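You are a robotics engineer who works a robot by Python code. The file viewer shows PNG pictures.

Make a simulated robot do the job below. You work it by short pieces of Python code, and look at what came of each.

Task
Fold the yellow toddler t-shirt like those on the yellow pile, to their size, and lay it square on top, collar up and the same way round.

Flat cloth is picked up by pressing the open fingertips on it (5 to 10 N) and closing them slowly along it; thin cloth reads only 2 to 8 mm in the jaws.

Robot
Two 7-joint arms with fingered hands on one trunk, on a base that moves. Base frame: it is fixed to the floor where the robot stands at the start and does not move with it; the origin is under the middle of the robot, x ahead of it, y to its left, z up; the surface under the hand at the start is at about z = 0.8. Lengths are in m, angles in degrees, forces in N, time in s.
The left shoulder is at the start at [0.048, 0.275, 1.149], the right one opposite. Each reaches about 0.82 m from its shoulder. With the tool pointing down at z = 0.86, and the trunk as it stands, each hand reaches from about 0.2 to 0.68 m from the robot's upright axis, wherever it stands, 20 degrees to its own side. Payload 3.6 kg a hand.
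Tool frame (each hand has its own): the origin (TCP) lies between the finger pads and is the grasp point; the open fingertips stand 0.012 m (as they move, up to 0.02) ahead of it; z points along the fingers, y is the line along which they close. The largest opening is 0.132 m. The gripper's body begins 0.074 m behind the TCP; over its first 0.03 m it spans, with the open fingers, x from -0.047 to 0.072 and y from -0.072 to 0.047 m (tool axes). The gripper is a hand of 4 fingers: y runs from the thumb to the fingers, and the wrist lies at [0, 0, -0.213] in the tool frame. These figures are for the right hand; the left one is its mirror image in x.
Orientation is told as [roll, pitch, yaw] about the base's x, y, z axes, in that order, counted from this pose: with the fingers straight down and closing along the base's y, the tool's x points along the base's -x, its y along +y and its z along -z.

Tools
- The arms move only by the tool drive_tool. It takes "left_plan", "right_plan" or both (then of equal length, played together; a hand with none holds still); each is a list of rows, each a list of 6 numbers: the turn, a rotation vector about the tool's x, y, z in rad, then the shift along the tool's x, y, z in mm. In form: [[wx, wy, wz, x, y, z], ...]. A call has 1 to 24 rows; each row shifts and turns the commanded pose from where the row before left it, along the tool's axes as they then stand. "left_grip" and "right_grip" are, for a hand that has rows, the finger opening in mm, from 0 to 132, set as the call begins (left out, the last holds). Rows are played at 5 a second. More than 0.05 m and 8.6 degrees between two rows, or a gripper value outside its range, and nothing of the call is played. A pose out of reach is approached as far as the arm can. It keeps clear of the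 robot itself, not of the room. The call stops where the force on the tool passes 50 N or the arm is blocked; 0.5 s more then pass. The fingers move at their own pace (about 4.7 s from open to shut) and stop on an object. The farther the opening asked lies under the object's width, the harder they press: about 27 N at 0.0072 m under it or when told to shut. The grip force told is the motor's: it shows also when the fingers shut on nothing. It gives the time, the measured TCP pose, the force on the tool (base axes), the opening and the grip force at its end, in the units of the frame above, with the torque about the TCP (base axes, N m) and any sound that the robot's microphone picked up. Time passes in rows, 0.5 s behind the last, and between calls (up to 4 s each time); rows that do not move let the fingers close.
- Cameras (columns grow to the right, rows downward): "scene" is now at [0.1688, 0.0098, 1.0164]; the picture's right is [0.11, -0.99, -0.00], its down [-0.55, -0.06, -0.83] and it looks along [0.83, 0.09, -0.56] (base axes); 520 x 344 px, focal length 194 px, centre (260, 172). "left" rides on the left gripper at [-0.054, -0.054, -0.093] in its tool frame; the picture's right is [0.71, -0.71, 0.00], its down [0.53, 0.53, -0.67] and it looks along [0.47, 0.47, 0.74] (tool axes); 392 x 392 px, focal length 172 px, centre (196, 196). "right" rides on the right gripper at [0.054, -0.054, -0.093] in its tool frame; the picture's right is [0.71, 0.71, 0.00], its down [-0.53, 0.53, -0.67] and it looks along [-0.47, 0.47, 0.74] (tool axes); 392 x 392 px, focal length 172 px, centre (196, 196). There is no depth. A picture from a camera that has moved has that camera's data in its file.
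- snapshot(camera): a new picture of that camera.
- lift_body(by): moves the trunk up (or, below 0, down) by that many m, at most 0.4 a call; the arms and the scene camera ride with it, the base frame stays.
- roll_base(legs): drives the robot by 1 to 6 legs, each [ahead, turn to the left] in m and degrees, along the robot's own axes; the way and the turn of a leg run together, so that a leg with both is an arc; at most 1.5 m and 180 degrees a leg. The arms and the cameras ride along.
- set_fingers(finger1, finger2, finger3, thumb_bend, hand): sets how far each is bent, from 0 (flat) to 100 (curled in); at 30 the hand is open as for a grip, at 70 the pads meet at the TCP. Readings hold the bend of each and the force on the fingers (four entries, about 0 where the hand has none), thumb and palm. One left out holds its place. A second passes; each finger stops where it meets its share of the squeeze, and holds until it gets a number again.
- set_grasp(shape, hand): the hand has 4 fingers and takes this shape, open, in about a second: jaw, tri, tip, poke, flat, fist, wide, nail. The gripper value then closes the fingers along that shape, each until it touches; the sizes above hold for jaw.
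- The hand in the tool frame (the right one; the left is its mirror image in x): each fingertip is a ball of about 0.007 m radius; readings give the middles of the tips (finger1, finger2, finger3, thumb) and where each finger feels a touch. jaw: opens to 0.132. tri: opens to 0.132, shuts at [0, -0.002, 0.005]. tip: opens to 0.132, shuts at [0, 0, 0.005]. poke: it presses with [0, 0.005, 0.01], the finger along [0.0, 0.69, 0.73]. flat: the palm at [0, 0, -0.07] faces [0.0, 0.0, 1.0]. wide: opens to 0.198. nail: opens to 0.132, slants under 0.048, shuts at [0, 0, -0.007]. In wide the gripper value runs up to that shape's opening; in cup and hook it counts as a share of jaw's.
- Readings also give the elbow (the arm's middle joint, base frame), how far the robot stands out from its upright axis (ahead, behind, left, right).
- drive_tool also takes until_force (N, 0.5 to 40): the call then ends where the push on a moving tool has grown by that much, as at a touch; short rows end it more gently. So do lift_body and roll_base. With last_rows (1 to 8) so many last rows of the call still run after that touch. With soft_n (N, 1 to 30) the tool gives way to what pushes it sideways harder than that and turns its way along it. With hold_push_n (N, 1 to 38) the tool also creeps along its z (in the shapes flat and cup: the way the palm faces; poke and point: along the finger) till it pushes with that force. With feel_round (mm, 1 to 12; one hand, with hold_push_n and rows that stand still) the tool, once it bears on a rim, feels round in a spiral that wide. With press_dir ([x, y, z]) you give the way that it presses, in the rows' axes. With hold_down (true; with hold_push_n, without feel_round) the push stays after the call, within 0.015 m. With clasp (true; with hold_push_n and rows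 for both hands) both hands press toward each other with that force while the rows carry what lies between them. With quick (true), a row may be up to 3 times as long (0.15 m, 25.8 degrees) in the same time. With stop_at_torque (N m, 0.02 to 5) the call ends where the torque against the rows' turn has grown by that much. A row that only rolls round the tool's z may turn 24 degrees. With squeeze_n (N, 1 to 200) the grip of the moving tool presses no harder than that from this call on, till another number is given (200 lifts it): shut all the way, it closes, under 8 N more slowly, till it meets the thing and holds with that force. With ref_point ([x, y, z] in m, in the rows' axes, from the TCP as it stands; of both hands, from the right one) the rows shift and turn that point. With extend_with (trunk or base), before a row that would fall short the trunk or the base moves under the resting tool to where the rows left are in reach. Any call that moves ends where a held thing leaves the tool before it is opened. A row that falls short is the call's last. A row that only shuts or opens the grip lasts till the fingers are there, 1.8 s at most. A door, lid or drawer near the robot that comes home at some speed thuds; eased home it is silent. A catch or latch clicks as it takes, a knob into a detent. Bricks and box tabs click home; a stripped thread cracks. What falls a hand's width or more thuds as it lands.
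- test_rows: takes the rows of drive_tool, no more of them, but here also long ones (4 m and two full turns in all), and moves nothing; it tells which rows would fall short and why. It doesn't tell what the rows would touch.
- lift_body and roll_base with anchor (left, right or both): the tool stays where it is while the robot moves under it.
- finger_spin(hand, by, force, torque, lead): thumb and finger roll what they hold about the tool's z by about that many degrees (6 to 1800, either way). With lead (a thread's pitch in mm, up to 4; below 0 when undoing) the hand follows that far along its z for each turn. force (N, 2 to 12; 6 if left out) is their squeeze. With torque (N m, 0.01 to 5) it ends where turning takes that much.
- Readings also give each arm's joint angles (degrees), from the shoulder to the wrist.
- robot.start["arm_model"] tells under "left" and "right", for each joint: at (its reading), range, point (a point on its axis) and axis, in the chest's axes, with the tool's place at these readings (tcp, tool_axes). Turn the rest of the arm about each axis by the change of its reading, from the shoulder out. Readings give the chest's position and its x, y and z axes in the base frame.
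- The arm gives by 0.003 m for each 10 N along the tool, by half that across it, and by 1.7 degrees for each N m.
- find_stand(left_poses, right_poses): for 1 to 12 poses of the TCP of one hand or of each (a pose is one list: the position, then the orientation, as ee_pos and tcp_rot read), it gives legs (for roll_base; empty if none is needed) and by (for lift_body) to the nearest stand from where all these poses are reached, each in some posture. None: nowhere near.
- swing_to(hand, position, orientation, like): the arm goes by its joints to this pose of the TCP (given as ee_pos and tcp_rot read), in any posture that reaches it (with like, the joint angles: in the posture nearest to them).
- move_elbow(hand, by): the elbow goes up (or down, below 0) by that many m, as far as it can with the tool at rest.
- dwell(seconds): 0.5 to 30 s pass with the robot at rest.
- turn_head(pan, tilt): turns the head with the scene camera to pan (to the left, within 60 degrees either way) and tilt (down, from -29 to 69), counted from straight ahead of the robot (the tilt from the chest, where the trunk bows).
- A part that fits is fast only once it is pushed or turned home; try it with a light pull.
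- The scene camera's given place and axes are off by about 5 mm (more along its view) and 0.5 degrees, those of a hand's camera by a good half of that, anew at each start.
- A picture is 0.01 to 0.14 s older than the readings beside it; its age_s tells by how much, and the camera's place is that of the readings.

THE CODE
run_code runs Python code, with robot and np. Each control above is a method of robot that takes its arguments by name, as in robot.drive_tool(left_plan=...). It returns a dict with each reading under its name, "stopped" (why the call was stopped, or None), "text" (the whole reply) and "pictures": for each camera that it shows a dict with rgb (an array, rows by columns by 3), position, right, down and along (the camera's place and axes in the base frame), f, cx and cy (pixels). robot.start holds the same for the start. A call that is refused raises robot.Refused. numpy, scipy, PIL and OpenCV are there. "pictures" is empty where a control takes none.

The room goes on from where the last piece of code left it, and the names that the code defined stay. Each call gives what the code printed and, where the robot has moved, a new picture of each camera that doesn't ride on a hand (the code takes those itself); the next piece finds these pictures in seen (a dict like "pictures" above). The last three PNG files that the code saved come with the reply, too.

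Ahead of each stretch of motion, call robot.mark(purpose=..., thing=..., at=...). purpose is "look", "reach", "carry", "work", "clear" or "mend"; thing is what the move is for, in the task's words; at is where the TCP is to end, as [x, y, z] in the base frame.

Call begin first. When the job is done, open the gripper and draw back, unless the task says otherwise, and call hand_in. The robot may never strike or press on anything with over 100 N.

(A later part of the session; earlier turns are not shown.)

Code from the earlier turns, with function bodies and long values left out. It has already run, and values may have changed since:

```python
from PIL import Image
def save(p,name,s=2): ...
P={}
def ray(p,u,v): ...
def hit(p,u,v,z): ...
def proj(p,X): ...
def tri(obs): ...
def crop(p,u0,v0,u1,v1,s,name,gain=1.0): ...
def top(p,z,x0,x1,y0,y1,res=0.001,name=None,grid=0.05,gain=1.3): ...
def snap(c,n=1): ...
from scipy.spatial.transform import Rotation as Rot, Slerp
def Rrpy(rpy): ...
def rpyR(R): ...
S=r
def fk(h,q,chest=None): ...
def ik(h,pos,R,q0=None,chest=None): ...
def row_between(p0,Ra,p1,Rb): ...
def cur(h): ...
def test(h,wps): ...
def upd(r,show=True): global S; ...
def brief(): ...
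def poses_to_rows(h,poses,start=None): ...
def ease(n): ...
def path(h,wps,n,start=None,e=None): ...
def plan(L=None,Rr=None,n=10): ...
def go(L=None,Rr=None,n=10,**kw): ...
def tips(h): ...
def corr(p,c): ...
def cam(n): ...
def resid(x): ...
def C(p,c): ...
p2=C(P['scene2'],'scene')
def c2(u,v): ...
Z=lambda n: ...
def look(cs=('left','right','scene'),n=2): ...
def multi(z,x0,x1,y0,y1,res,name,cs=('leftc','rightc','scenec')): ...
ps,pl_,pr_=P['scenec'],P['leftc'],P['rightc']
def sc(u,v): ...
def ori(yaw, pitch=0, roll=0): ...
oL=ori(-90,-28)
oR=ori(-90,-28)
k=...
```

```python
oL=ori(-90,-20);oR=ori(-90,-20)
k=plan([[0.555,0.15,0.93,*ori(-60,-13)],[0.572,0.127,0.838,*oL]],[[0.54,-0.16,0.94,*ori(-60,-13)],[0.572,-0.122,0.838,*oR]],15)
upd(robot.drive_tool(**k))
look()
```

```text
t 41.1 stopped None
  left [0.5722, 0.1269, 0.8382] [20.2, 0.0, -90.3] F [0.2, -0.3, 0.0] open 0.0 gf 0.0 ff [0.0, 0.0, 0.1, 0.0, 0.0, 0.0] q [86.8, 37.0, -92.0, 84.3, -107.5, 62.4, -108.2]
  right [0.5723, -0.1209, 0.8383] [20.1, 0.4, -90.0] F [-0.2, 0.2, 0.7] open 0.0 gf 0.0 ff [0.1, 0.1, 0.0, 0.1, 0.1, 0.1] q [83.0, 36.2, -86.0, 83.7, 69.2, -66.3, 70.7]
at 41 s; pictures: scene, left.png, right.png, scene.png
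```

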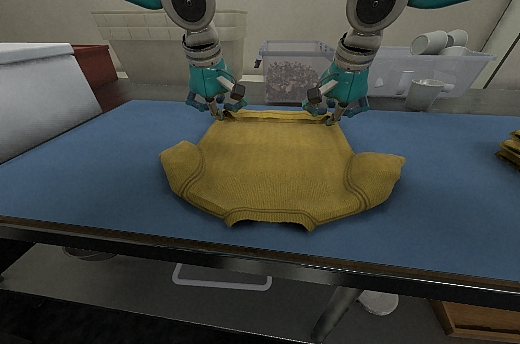

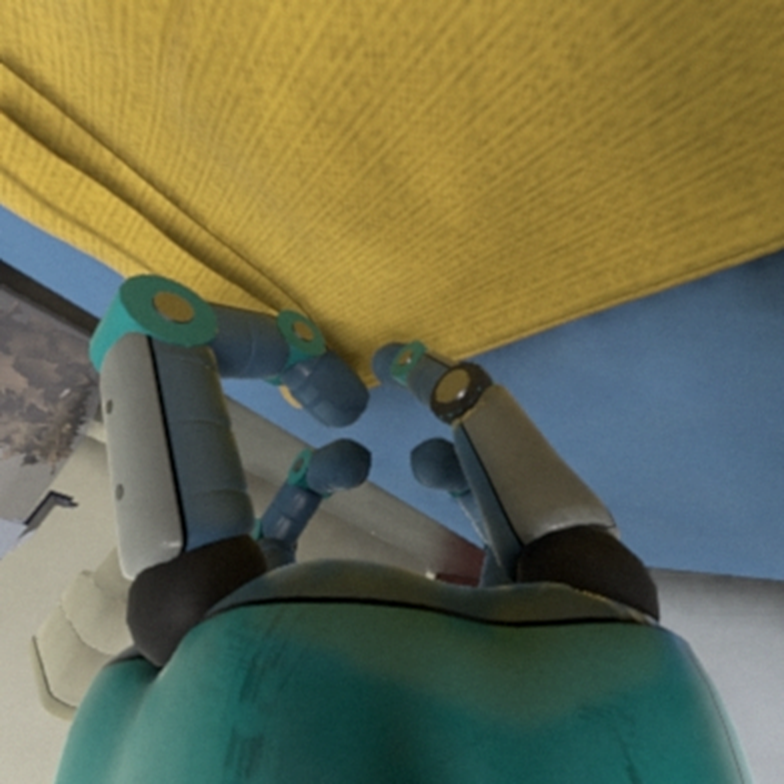

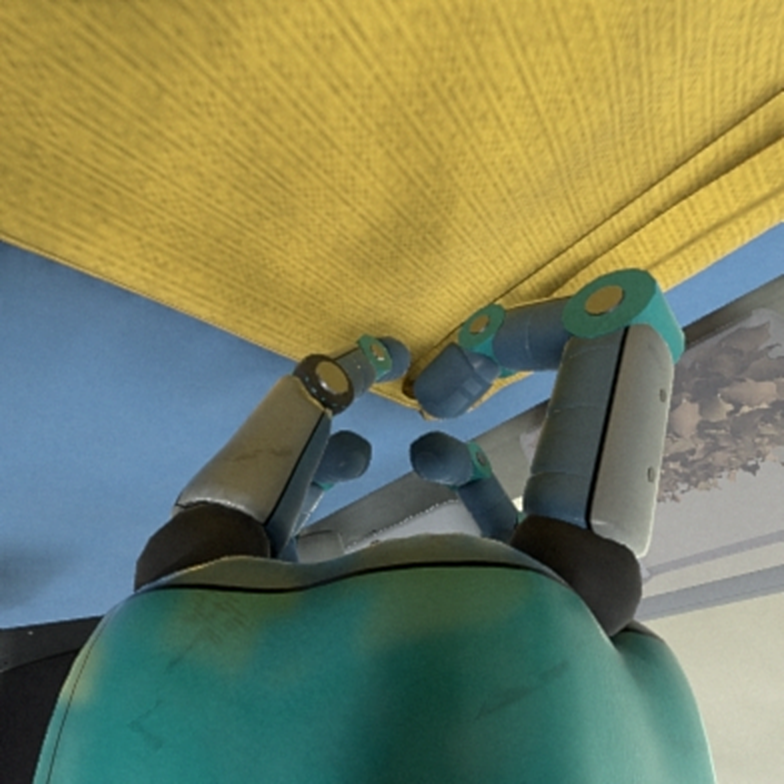

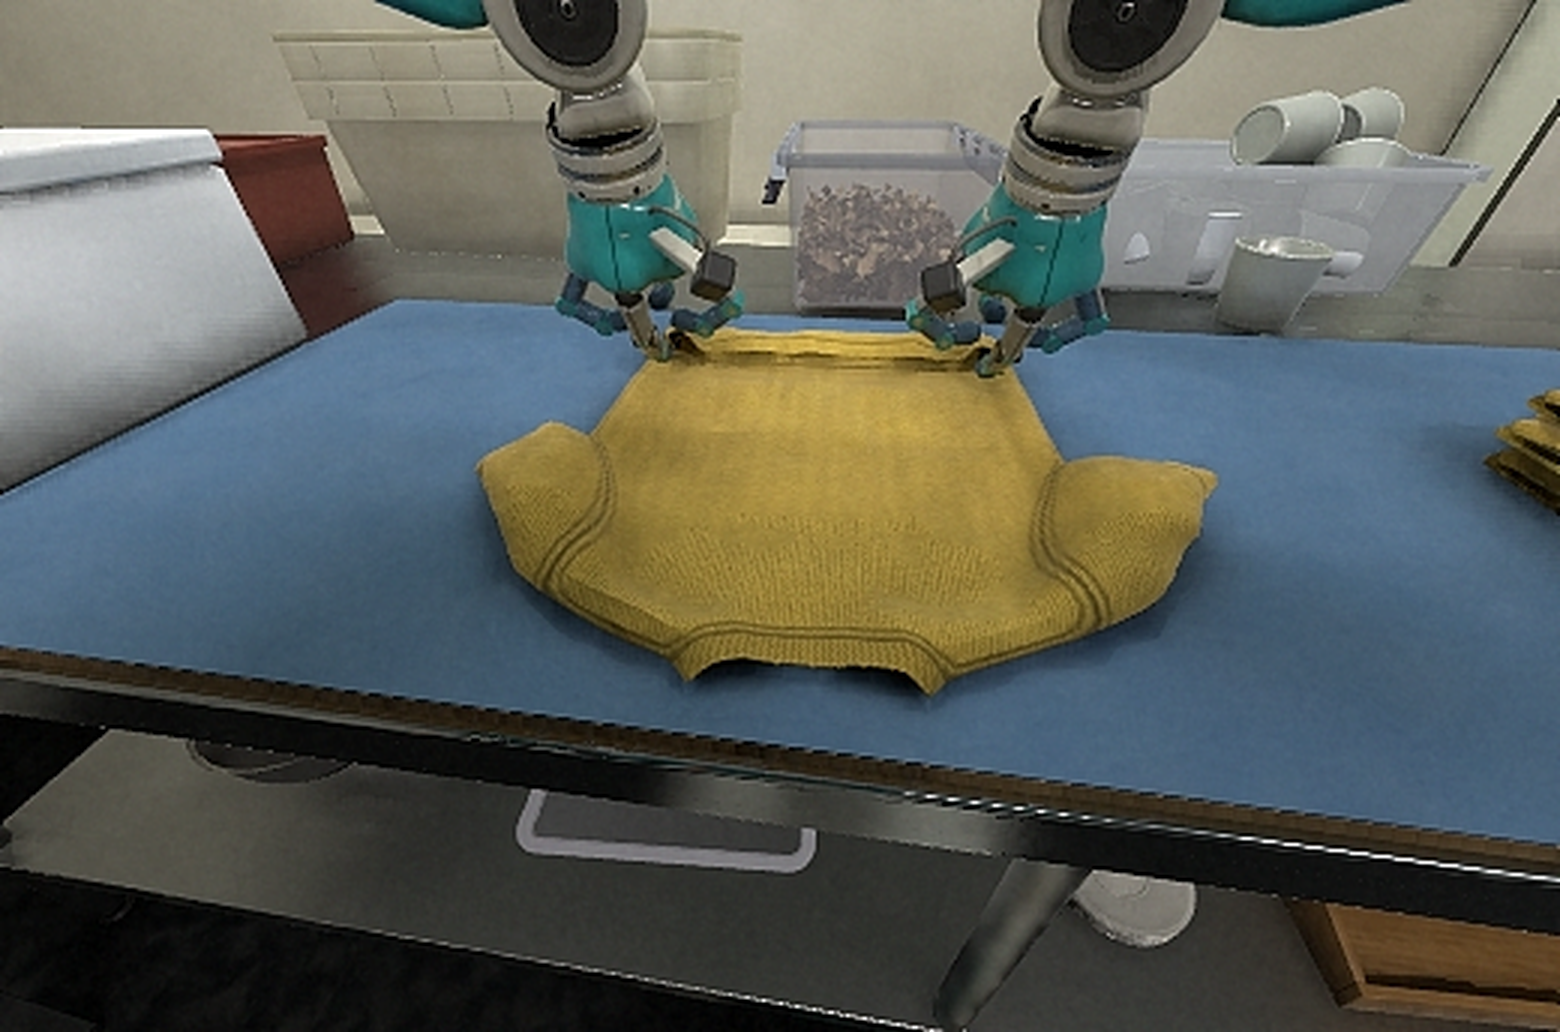

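```python
pl0,pr0=pl_,pr_
a,b=P['leftc'],P['rightc']
for z in (0.814,0.818,0.824):
    print(z,'L hem lower',hit(a,0,31,z).round(3),hit(a,135,148,z).round(3),'upper',hit(a,0,53,z).round(3),'side',hit(a,392,124,z).round(3),hit(a,240,178,z).round(3))
    print('   R hem lower',hit(b,392,44,z).round(3),hit(b,255,145,z).round(3),'upper',hit(b,392,69,z).round(3),'side',hit(b,0,121,z).round(3),hit(b,145,179,z).round(3),'mouth',hit(b,203,193,z).round(3))
print(tips('left')[3],tips('right')[3],proj(P['scenec'],tips('left')[3]),proj(P['scenec'],tips('right')[3]))
crop(P['scenec'],195,90,355,135,10,'a.png',1.6)
crop(b,160,130,280,220,9,'b.png',1.3)
crop(a,110,130,230,220,9,'c.png',1.5)
```

```text
0.814 L hem lower [ 0.599 -0.001  0.814] [0.61  0.084 0.814] upper [ 0.614 -0.003  0.814] side [0.479 0.158 0.814] [0.56  0.154 0.814]
   R hem lower [0.611 0.014 0.814] [ 0.609 -0.076  0.814] upper [0.632 0.016 0.814] side [ 0.477 -0.154  0.814] [ 0.558 -0.155  0.814] mouth [ 0.62  -0.143  0.814]
0.818 L hem lower [0.595 0.002 0.818] [0.605 0.083 0.818] upper [0.609 0.001 0.818] side [0.48  0.155 0.818] [0.557 0.151 0.818]
   R hem lower [0.606 0.01  0.818] [ 0.604 -0.076  0.818] upper [0.626 0.013 0.818] side [ 0.478 -0.151  0.818] [ 0.556 -0.151  0.818] mouth [ 0.614 -0.14   0.818]
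0.824 L hem lower [0.588 0.007 0.824] [0.597 0.083 0.824] upper [0.601 0.006 0.824] side [0.481 0.149 0.824] [0.553 0.145 0.824]
   R hem lower [0.599 0.005 0.824] [ 0.597 -0.075  0.824] upper [0.617 0.007 0.824] side [ 0.479 -0.146  0.824] [ 0.551 -0.146  0.824] mouth [ 0.607 -0.135  0.824]
[0.57415739 0.12668975 0.83316667] [ 0.57372977 -0.12046055  0.83264999] [221.15223707 119.6328559 ] [330.16269443 122.72634776]
at 41 s; pictures: a.png, b.png, c.png
```

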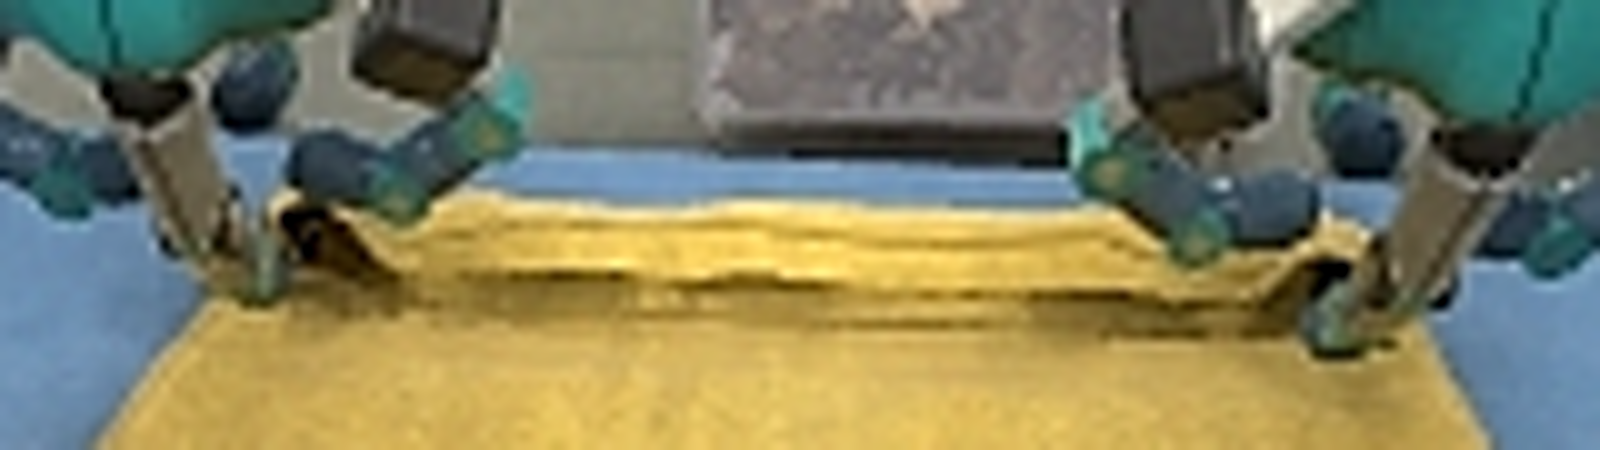

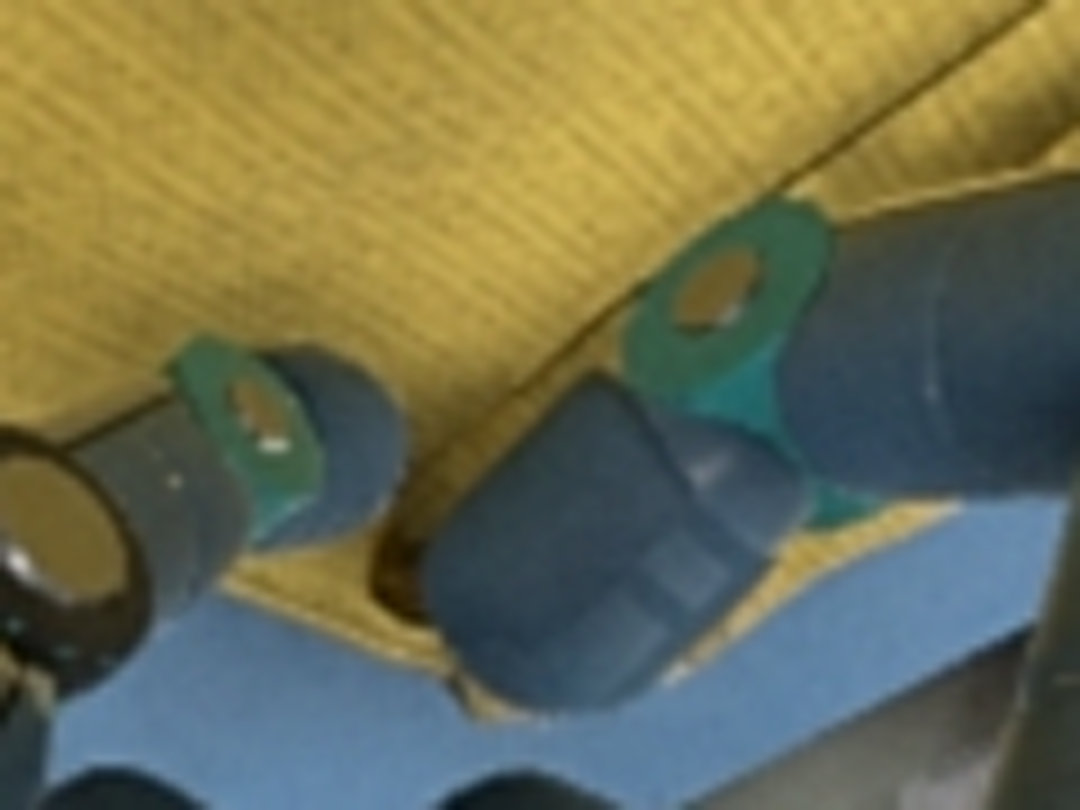

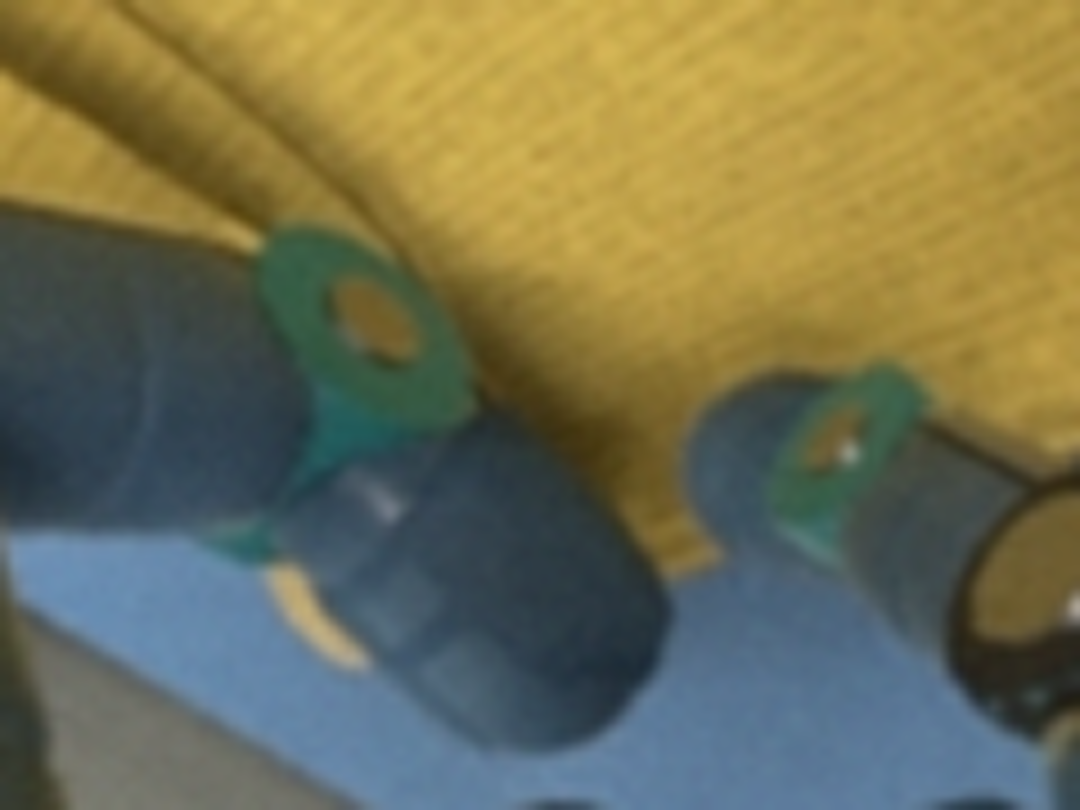

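```python
robot.mark(purpose="mend",thing="yellow t-shirt's turned-back hem",at=[0.655,0.122,0.848])
W=[(0.586,0.829,-20),(0.616,0.829,-20),(0.633,0.843,-21),(0.655,0.848,-22)]
go([[x,0.126,z,*ori(-90,p)] for x,z,p in W],[[x,-0.124,z,*ori(-90,p)] for x,z,p in W],12)
look()
crop(P['scenec'],195,80,355,135,10,'scene.png',1.6)
```

```text
t 43.7 stopped None
  left [0.6554, 0.1264, 0.8474] [21.7, 0.2, -89.8] F [0.1, 0.0, 0.1] open 0.0 gf 0.0 ff [0.1, 0.1, 0.0, 0.0, 0.0, 0.0] q [86.5, 26.7, -89.1, 56.4, -100.6, 60.2, -127.2]
  right [0.6549, -0.1236, 0.8483] [21.7, 0.1, -90.0] F [-0.2, 0.2, 0.7] open 0.0 gf 0.1 ff [0.1, 0.1, 0.1, 0.0, 0.1, 0.1] q [84.1, 26.4, -83.8, 56.4, 75.2, -62.8, 52.1]
at 44 s; pictures: scene, left.png, right.png, scene.png
```

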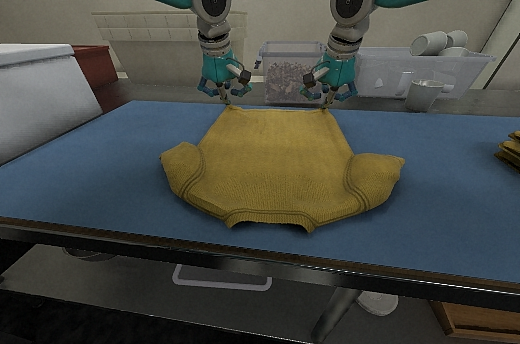

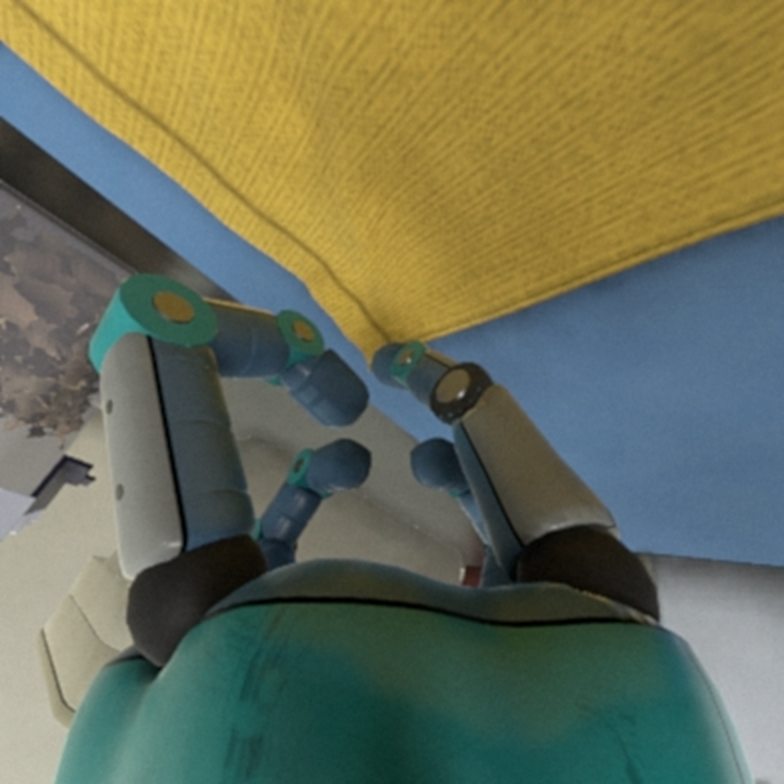

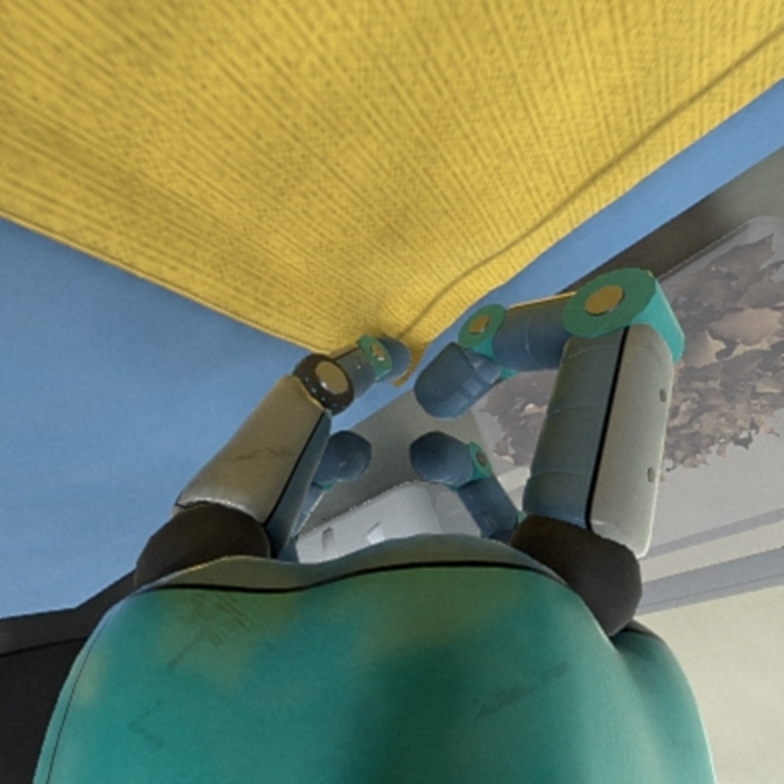

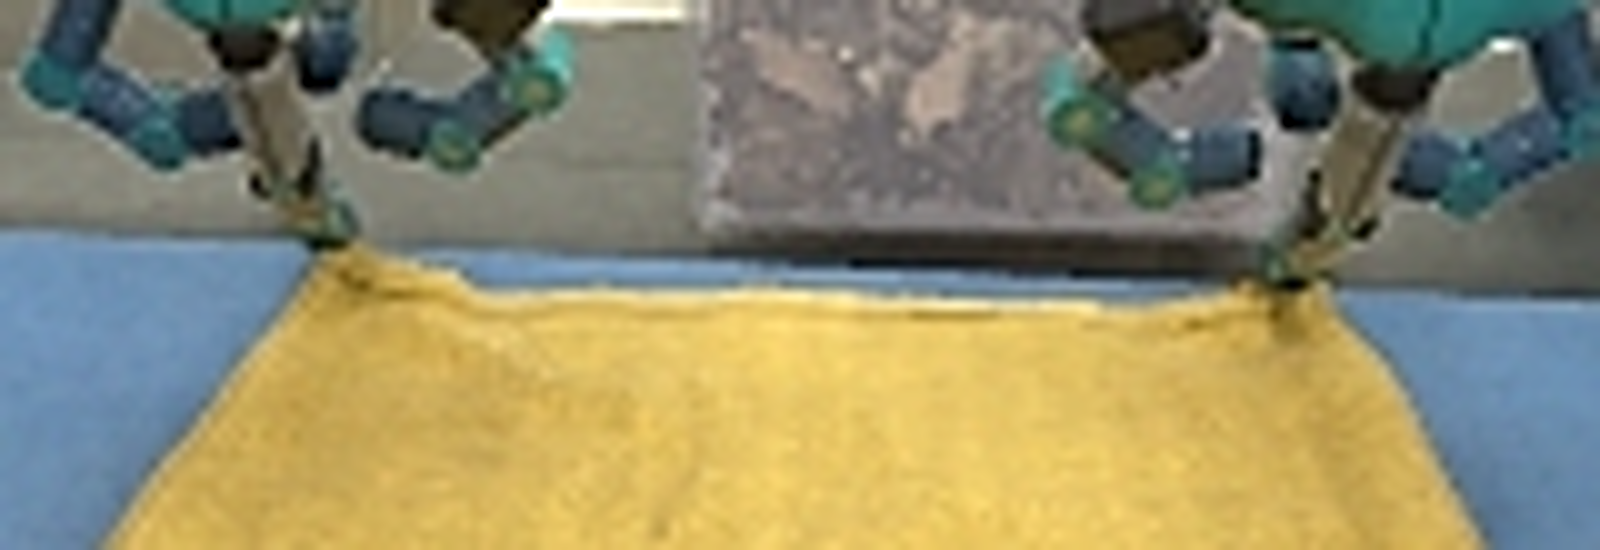

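```python
robot.mark(purpose="reach",thing="yellow t-shirt's sleeves",at=[0.44,-0.23,1.0])
go([[0.64,0.135,0.89,*ori(-90,-20)],[0.45,0.19,0.99,*ori(-70,0)]],[[0.64,-0.135,0.89,*ori(-90,-20)],[0.42,-0.24,1.0,*ori(-90,0)]],12)
look(n=3)
```

```text
t 46.6 stopped None
  left [0.4484, 0.1903, 0.9892] [0.3, 0.0, -70.2] F [0.0, -0.2, -0.2] open 0.0 gf 0.0 ff [0.1, 0.0, 0.0, 0.1, 0.0, 0.0] q [97.1, 58.3, -81.8, 105.2, -76.5, 84.3, -94.3]
  right [0.4189, -0.2407, 1.0] [0.4, -0.3, -89.9] F [0.1, 0.1, -0.1] open 0.0 gf 0.0 ff [0.1, 0.1, 0.1, 0.1, 0.0, 0.1] q [90.6, 68.3, -73.4, 114.0, 102.5, -89.1, 64.9]
at 47 s; pictures: scene, left.png, right.png, scene.png
```

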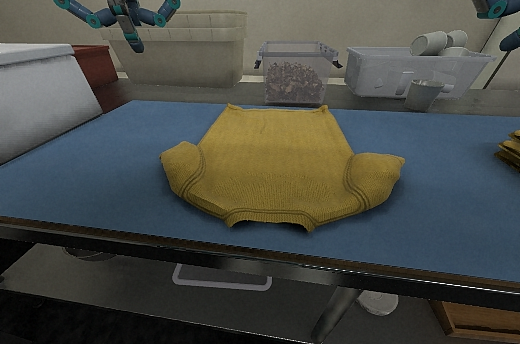

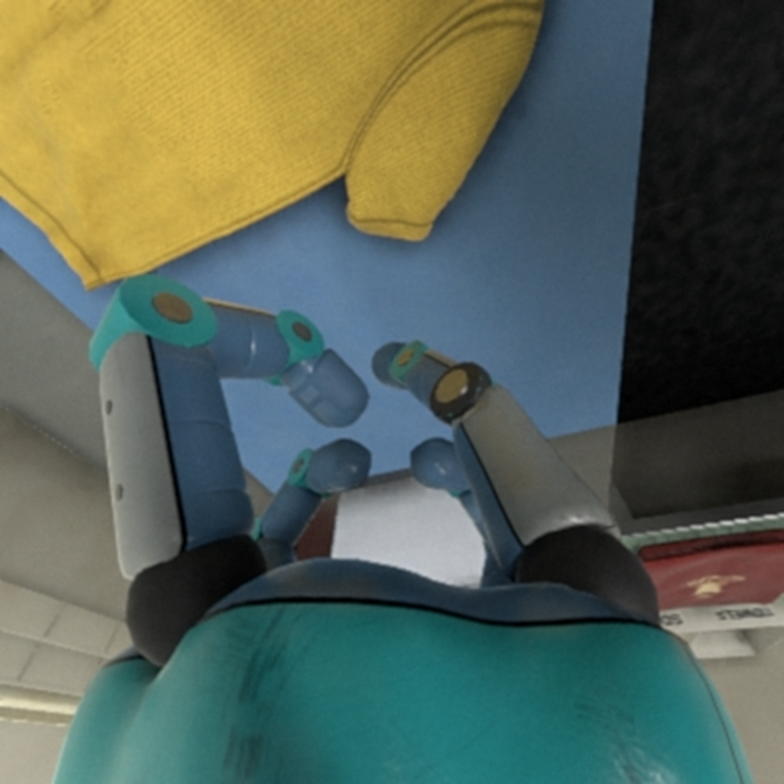

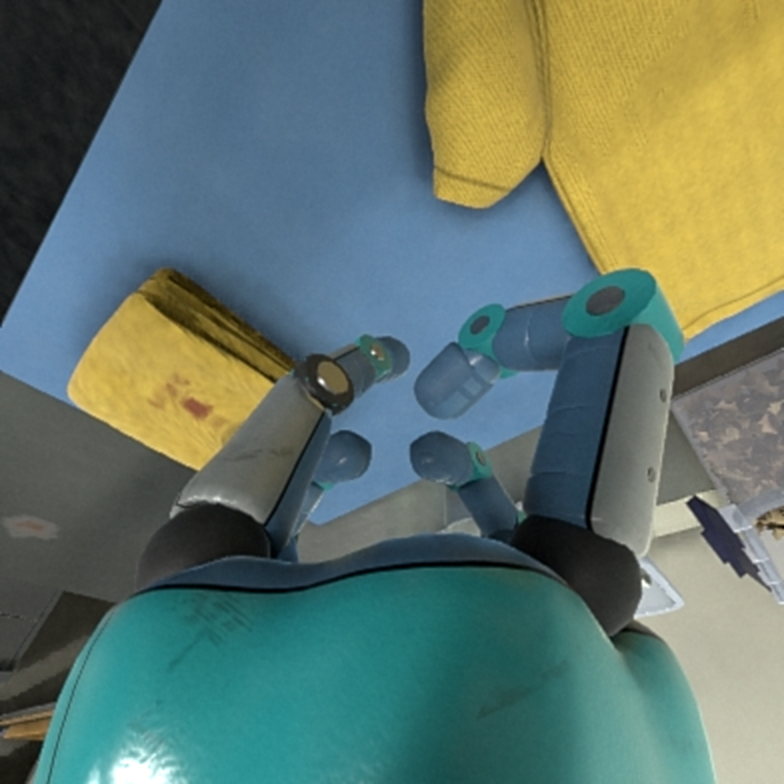

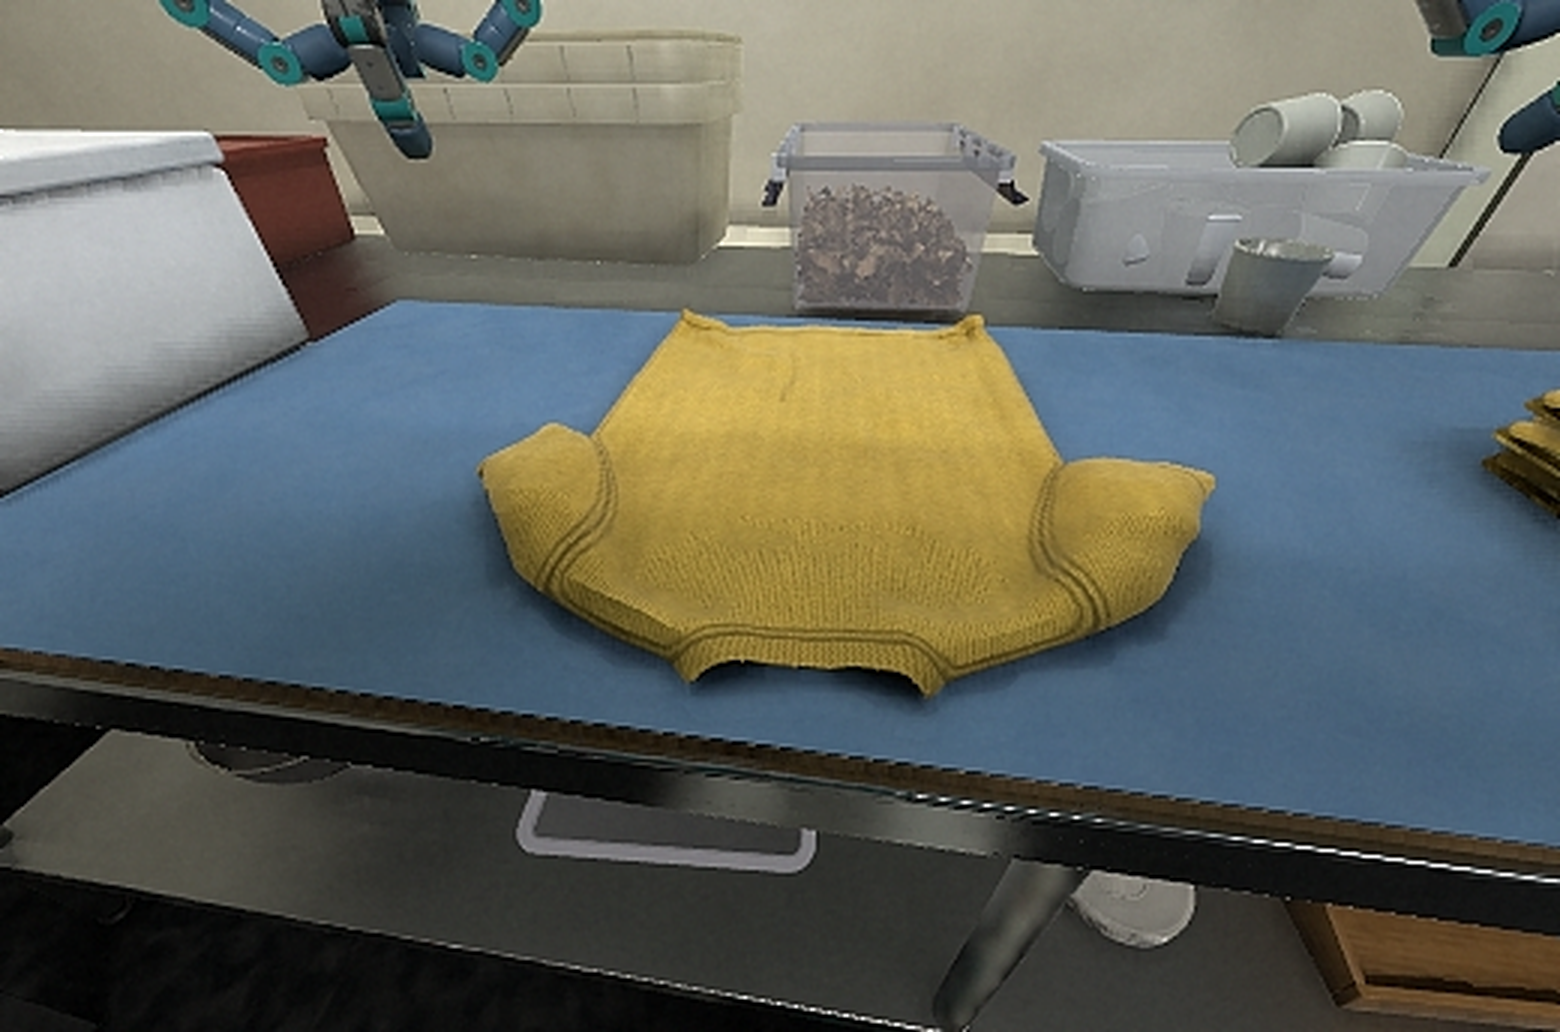

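```python
a,b,s_=P['leftc'],P['rightc'],P['scenec']
PB=b
print('logo',tri([(b,197/2,409/2),(p2,*c2(615,262))]))
print('botNL',tri([(b,165/2,268/2),(p2,*c2(665,660))]))
print('topNL',tri([(b,138/2,293/2),(p2,*c2(700,475))]))
print('topNR',tri([(b,68/2,393/2),(p2,*c2(1115,315))]))
print('L cuff far',tri([(a,348/2,218/2),(s_,552/3,423/3)]),'L cuff near',tri([(a,428/2,238/2),(s_,477/3,470/3)]))
print('R cuff near',tri([(b,435/2,198/2),(s_,1217/3,478/3)]))
print('L hem corner',tri([(a,86/2,289/2),(s_,686/3,311/3)]))
print('L armpit',tri([(a,345/2,175/2),(s_,594/3,433/3)]),'R armpit',tri([(b,542/2,160/2),(s_,1060/3,461/3)]))
ims=[top(b,0.862,0.25,0.58,-0.66,-0.33,res=0.0005),top(p2,0.862,0.25,0.58,-0.66,-0.33,res=0.0005)]
Image.fromarray(np.hstack(ims)).save('a.png')
ims=[top(a,0.822,0.28,0.72,0.0,0.28,res=0.0005),top(b,0.822,0.28,0.72,-0.28,0.0,res=0.0005)]
Image.fromarray(np.hstack(ims)).save('b.png')
```

```text
logo (array([ 0.40327033, -0.47985198,  0.86486703]), [array([-0.2,  0.1]), array([-0.1,  0.1])])
botNL (array([ 0.32040201, -0.39600755,  0.81953041]), [array([ 1.5, -0.4]), array([ 1. , -0.5])])
topNL (array([ 0.32157028, -0.39667495,  0.86106261]), [array([ 1.8, -0.5]), array([ 1.1, -0.7])])
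topNR (array([ 0.31080612, -0.55584519,  0.8573532 ]), [array([-0.3,  0.1]), array([-0.2,  0.1])])
L cuff far (array([0.47225876, 0.17290236, 0.83412687]), [array([1.4, 1.2]), array([ 1.3, -0.1])]) L cuff near (array([0.43046841, 0.20797742, 0.82423953]), [array([-0.2, -0.2]), array([-0.2,  0. ])])
R cuff near (array([ 0.42738001, -0.20680814,  0.8395239 ]), [array([-0.4, -0. ]), array([-0.3, -0.1])])
L hem corner (array([0.67670847, 0.12975626, 0.8360398 ]), [array([-0.2, -0.1]), array([-0.1,  0. ])])
L armpit (array([0.46368303, 0.14742108, 0.83215721]), [array([-1.1, -1. ]), array([-0.9,  0.1])]) R armpit (array([ 0.46402108, -0.14195876,  0.82306776]), [array([ 0.6, -0.1]), array([0.4, 0.3])])
at 47 s; pictures: a.png, b.png
```

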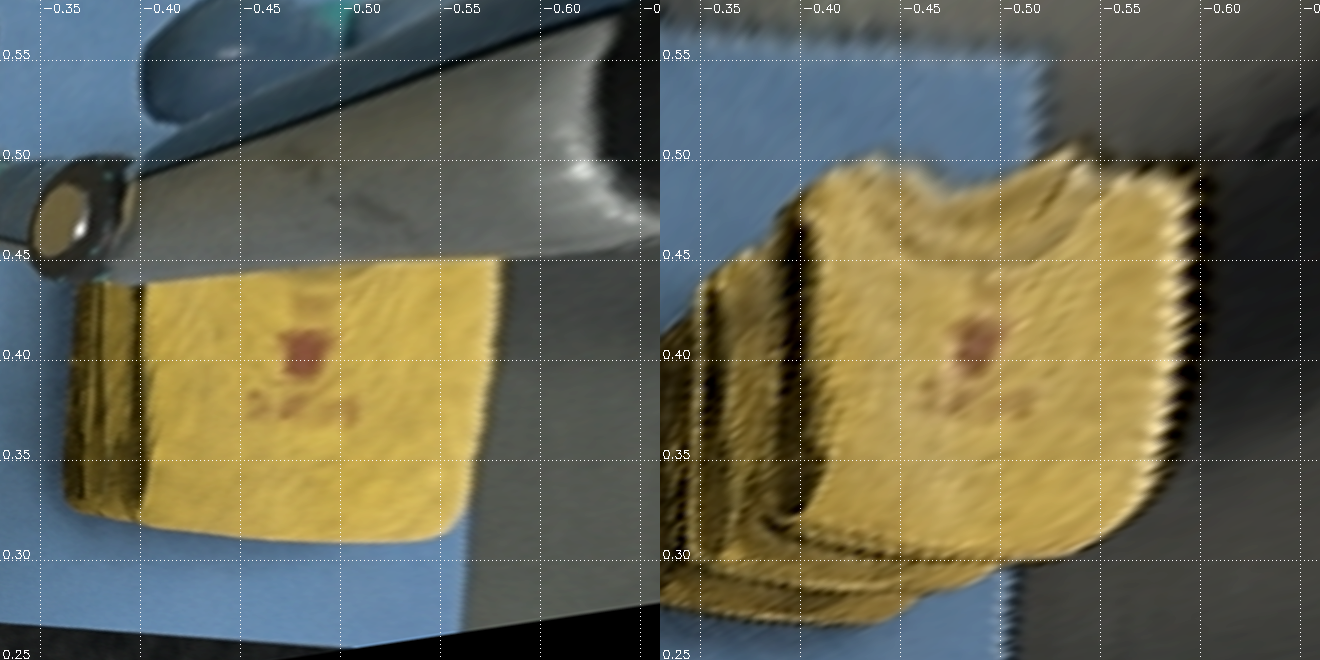

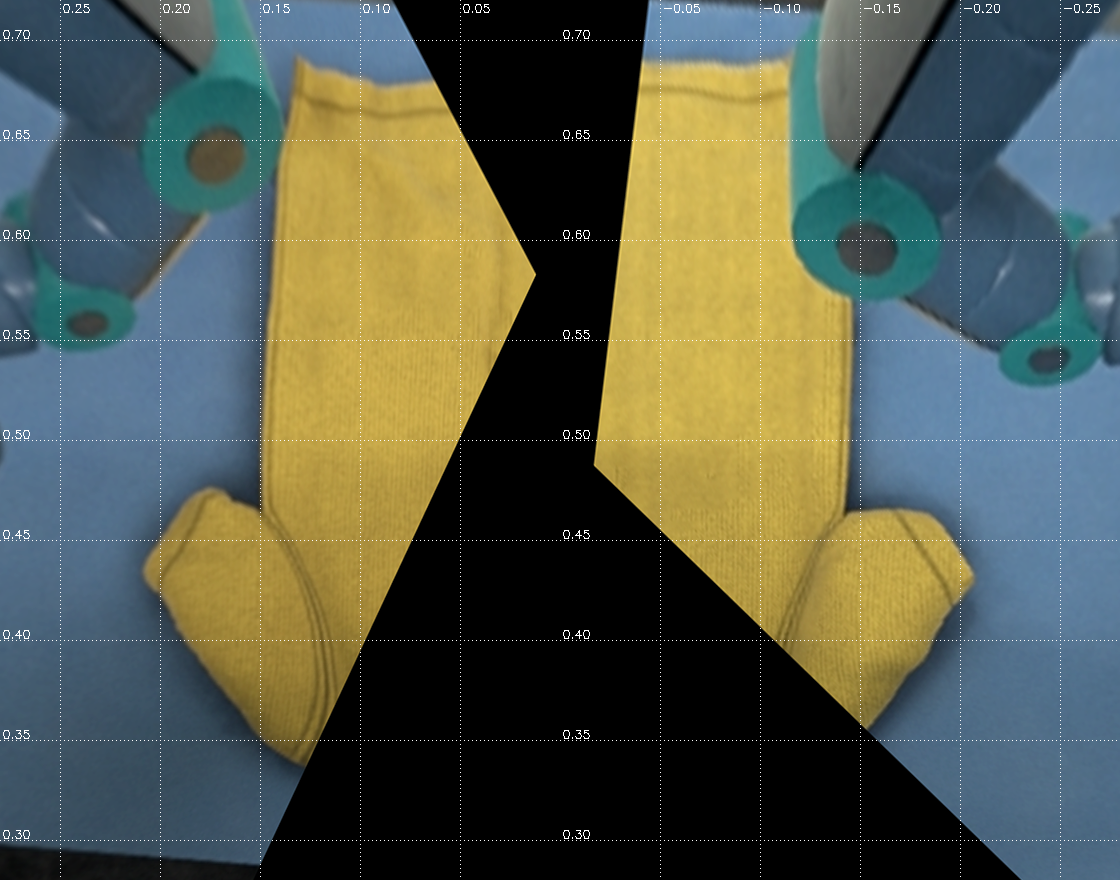

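```python
robot.mark(purpose="reach",thing="yellow t-shirt's left sleeve",at=[0.428,0.19,0.826])
upd(robot.set_grasp(shape='tip',hand='left'),False)
upd(robot.set_grasp(shape='tip',hand='right'),False)
k=plan([[0.43,0.19,0.91,0,0,-15],[0.428,0.19,0.865,0,0,0]],[[0.42,-0.30,0.99,0,0,-20],[0.42,-0.31,0.98,0,0,0]],15)
upd(robot.drive_tool(**k,left_grip=46,right_grip=46))
look()
```

```text
t 51.9 stopped None
  left [0.4276, 0.1899, 0.8651] [-0.2, 0.2, 0.1] F [0.0, -0.4, 0.0] open 0.0464 gf 0.0 ff [0.0, 0.0, 0.0, 0.1, 0.0, 0.1] q [89.4, 54.8, -93.5, 109.7, -88.1, 69.4, -18.3]
  right [0.4204, -0.3094, 0.9795] [0.1, 0.1, 0.0] F [0.1, 0.2, 0.0] open 0.046 gf 0.0 ff [0.0, 0.0, 0.0, 0.1, 0.0, 0.1] q [81.9, 77.4, -69.8, 114.0, 100.2, -88.4, -35.6]
at 52 s; pictures: scene, left.png, right.png, scene.png
```

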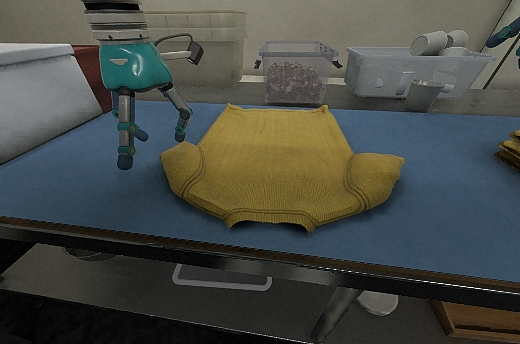

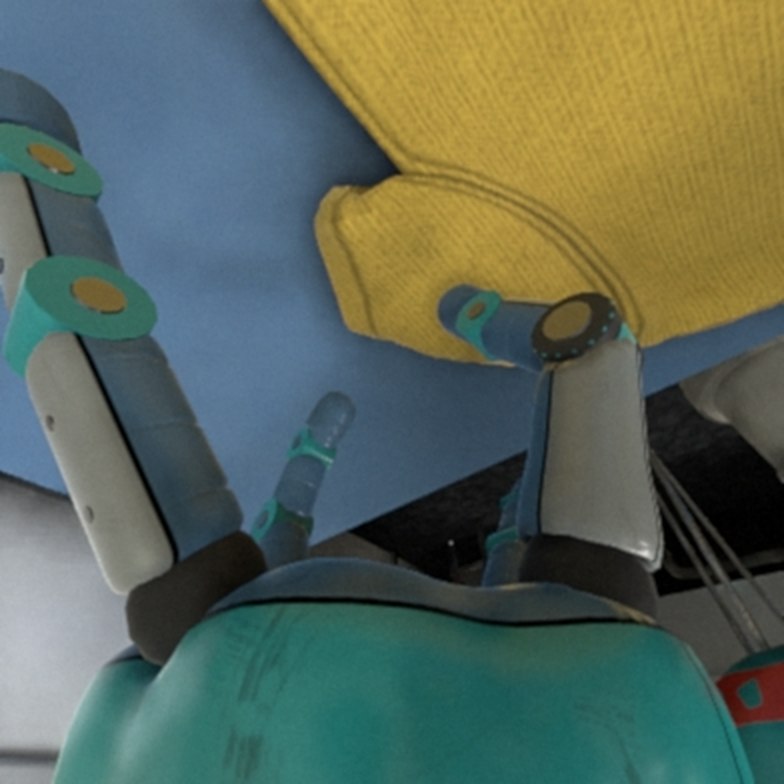

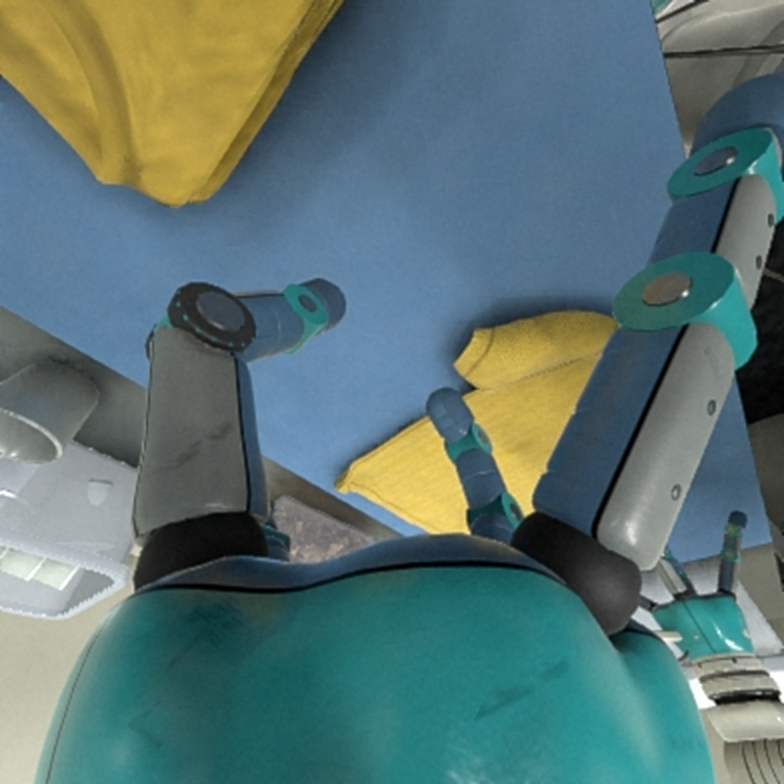

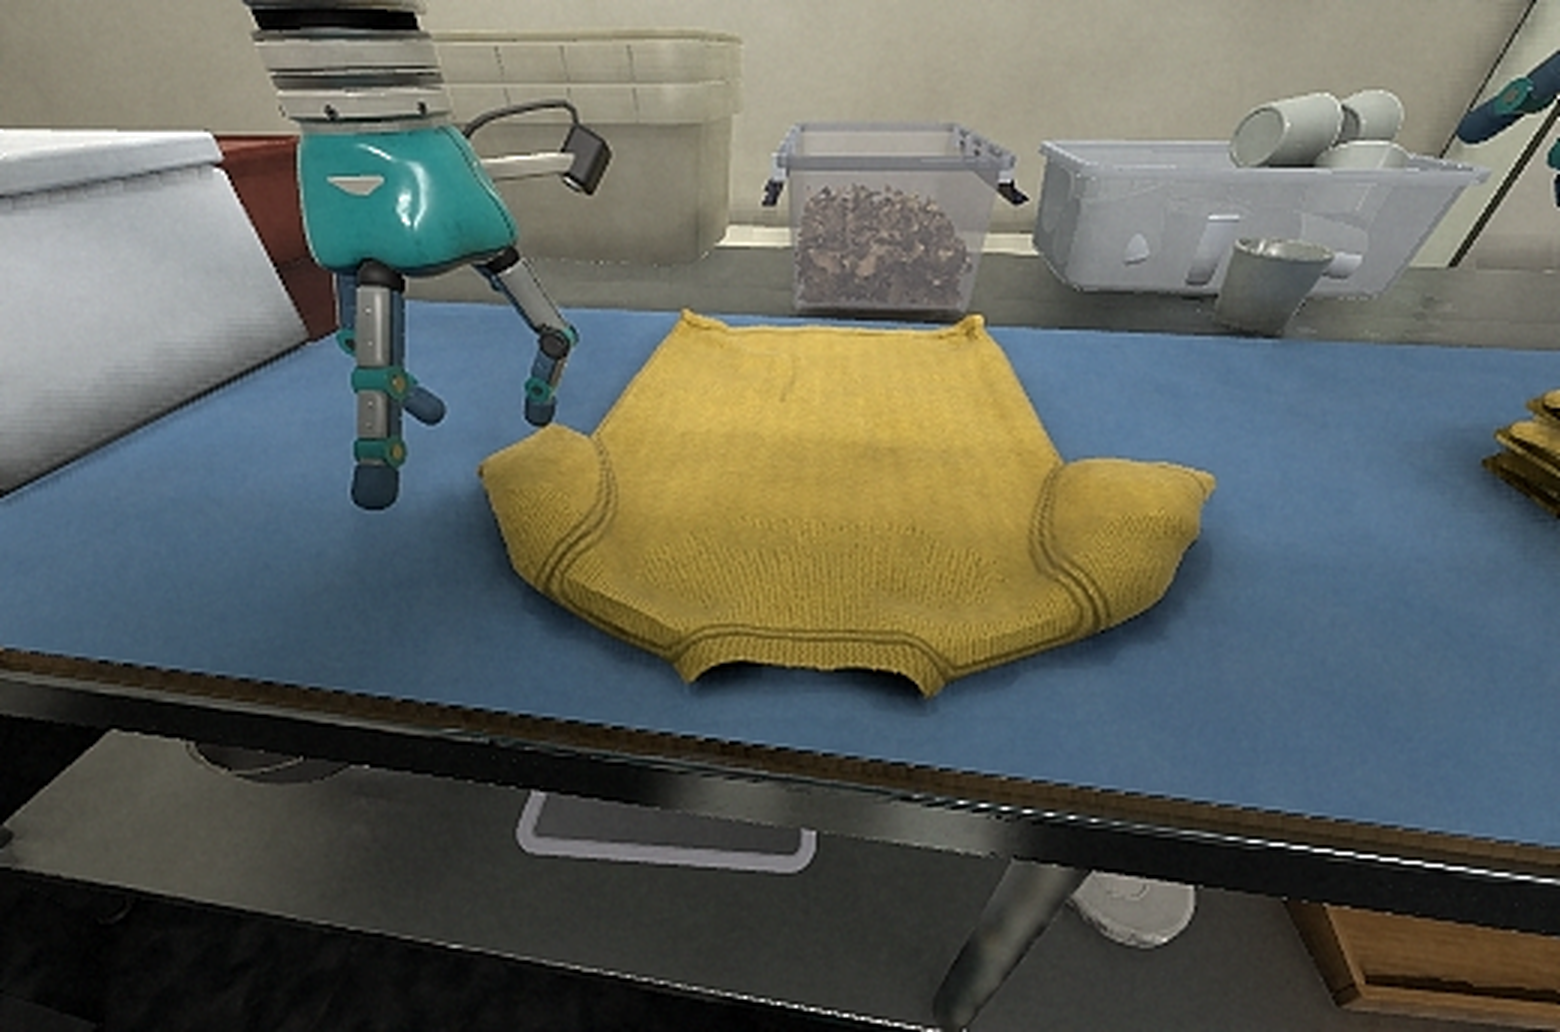

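```python
go([[0.430,0.191,0.832,-2,0,0]],None,4)
upd(robot.drive_tool(left_plan=Z(6),hold_push_n=6))
print(S['left_moment'])
look(('left',))
Image.open('left.png').save('a.png')
```

```text
t 53.2 stopped None
  left [0.4303, 0.1911, 0.8323] [-1.7, -0.2, 0.0] F [0.0, -0.1, 0.1] open 0.0464 gf 0.1 ff [0.0, 0.0, 0.0, 0.1, 0.0, 0.1] q [85.5, 53.8, -94.5, 108.1, -91.9, 65.6, -18.7]
  right [0.4203, -0.31, 0.98] [0.1, 0.0, -0.1] F [-0.2, 0.0, 0.2] open 0.046 gf 0.1 ff [0.0, 0.0, 0.0, 0.1, 0.0, 0.0] q [82.0, 77.5, -69.8, 114.0, 100.3, -88.4, -35.6]
t 54.7 stopped None
  left [0.4307, 0.1897, 0.8215] [-2.1, -0.4, 0.0] F [-0.5, -0.6, 5.8] open 0.0468 gf 0.1 ff [0.1, 0.0, 0.0, 0.0, 0.0, 0.1] q [84.3, 53.1, -94.9, 107.4, -93.1, 64.5, -18.7]
  right [0.4199, -0.3101, 0.98] [0.2, 0.0, -0.1] F [0.0, 0.1, 0.2] open 0.046 gf 0.1 ff [0.0, 0.1, 0.1, 0.0, 0.1, 0.0] q [81.9, 77.5, -69.8, 114.0, 100.3, -88.4, -35.6]
[-0.13, -0.04, -0.01]
at 55 s; pictures: scene, left.png, a.png
```

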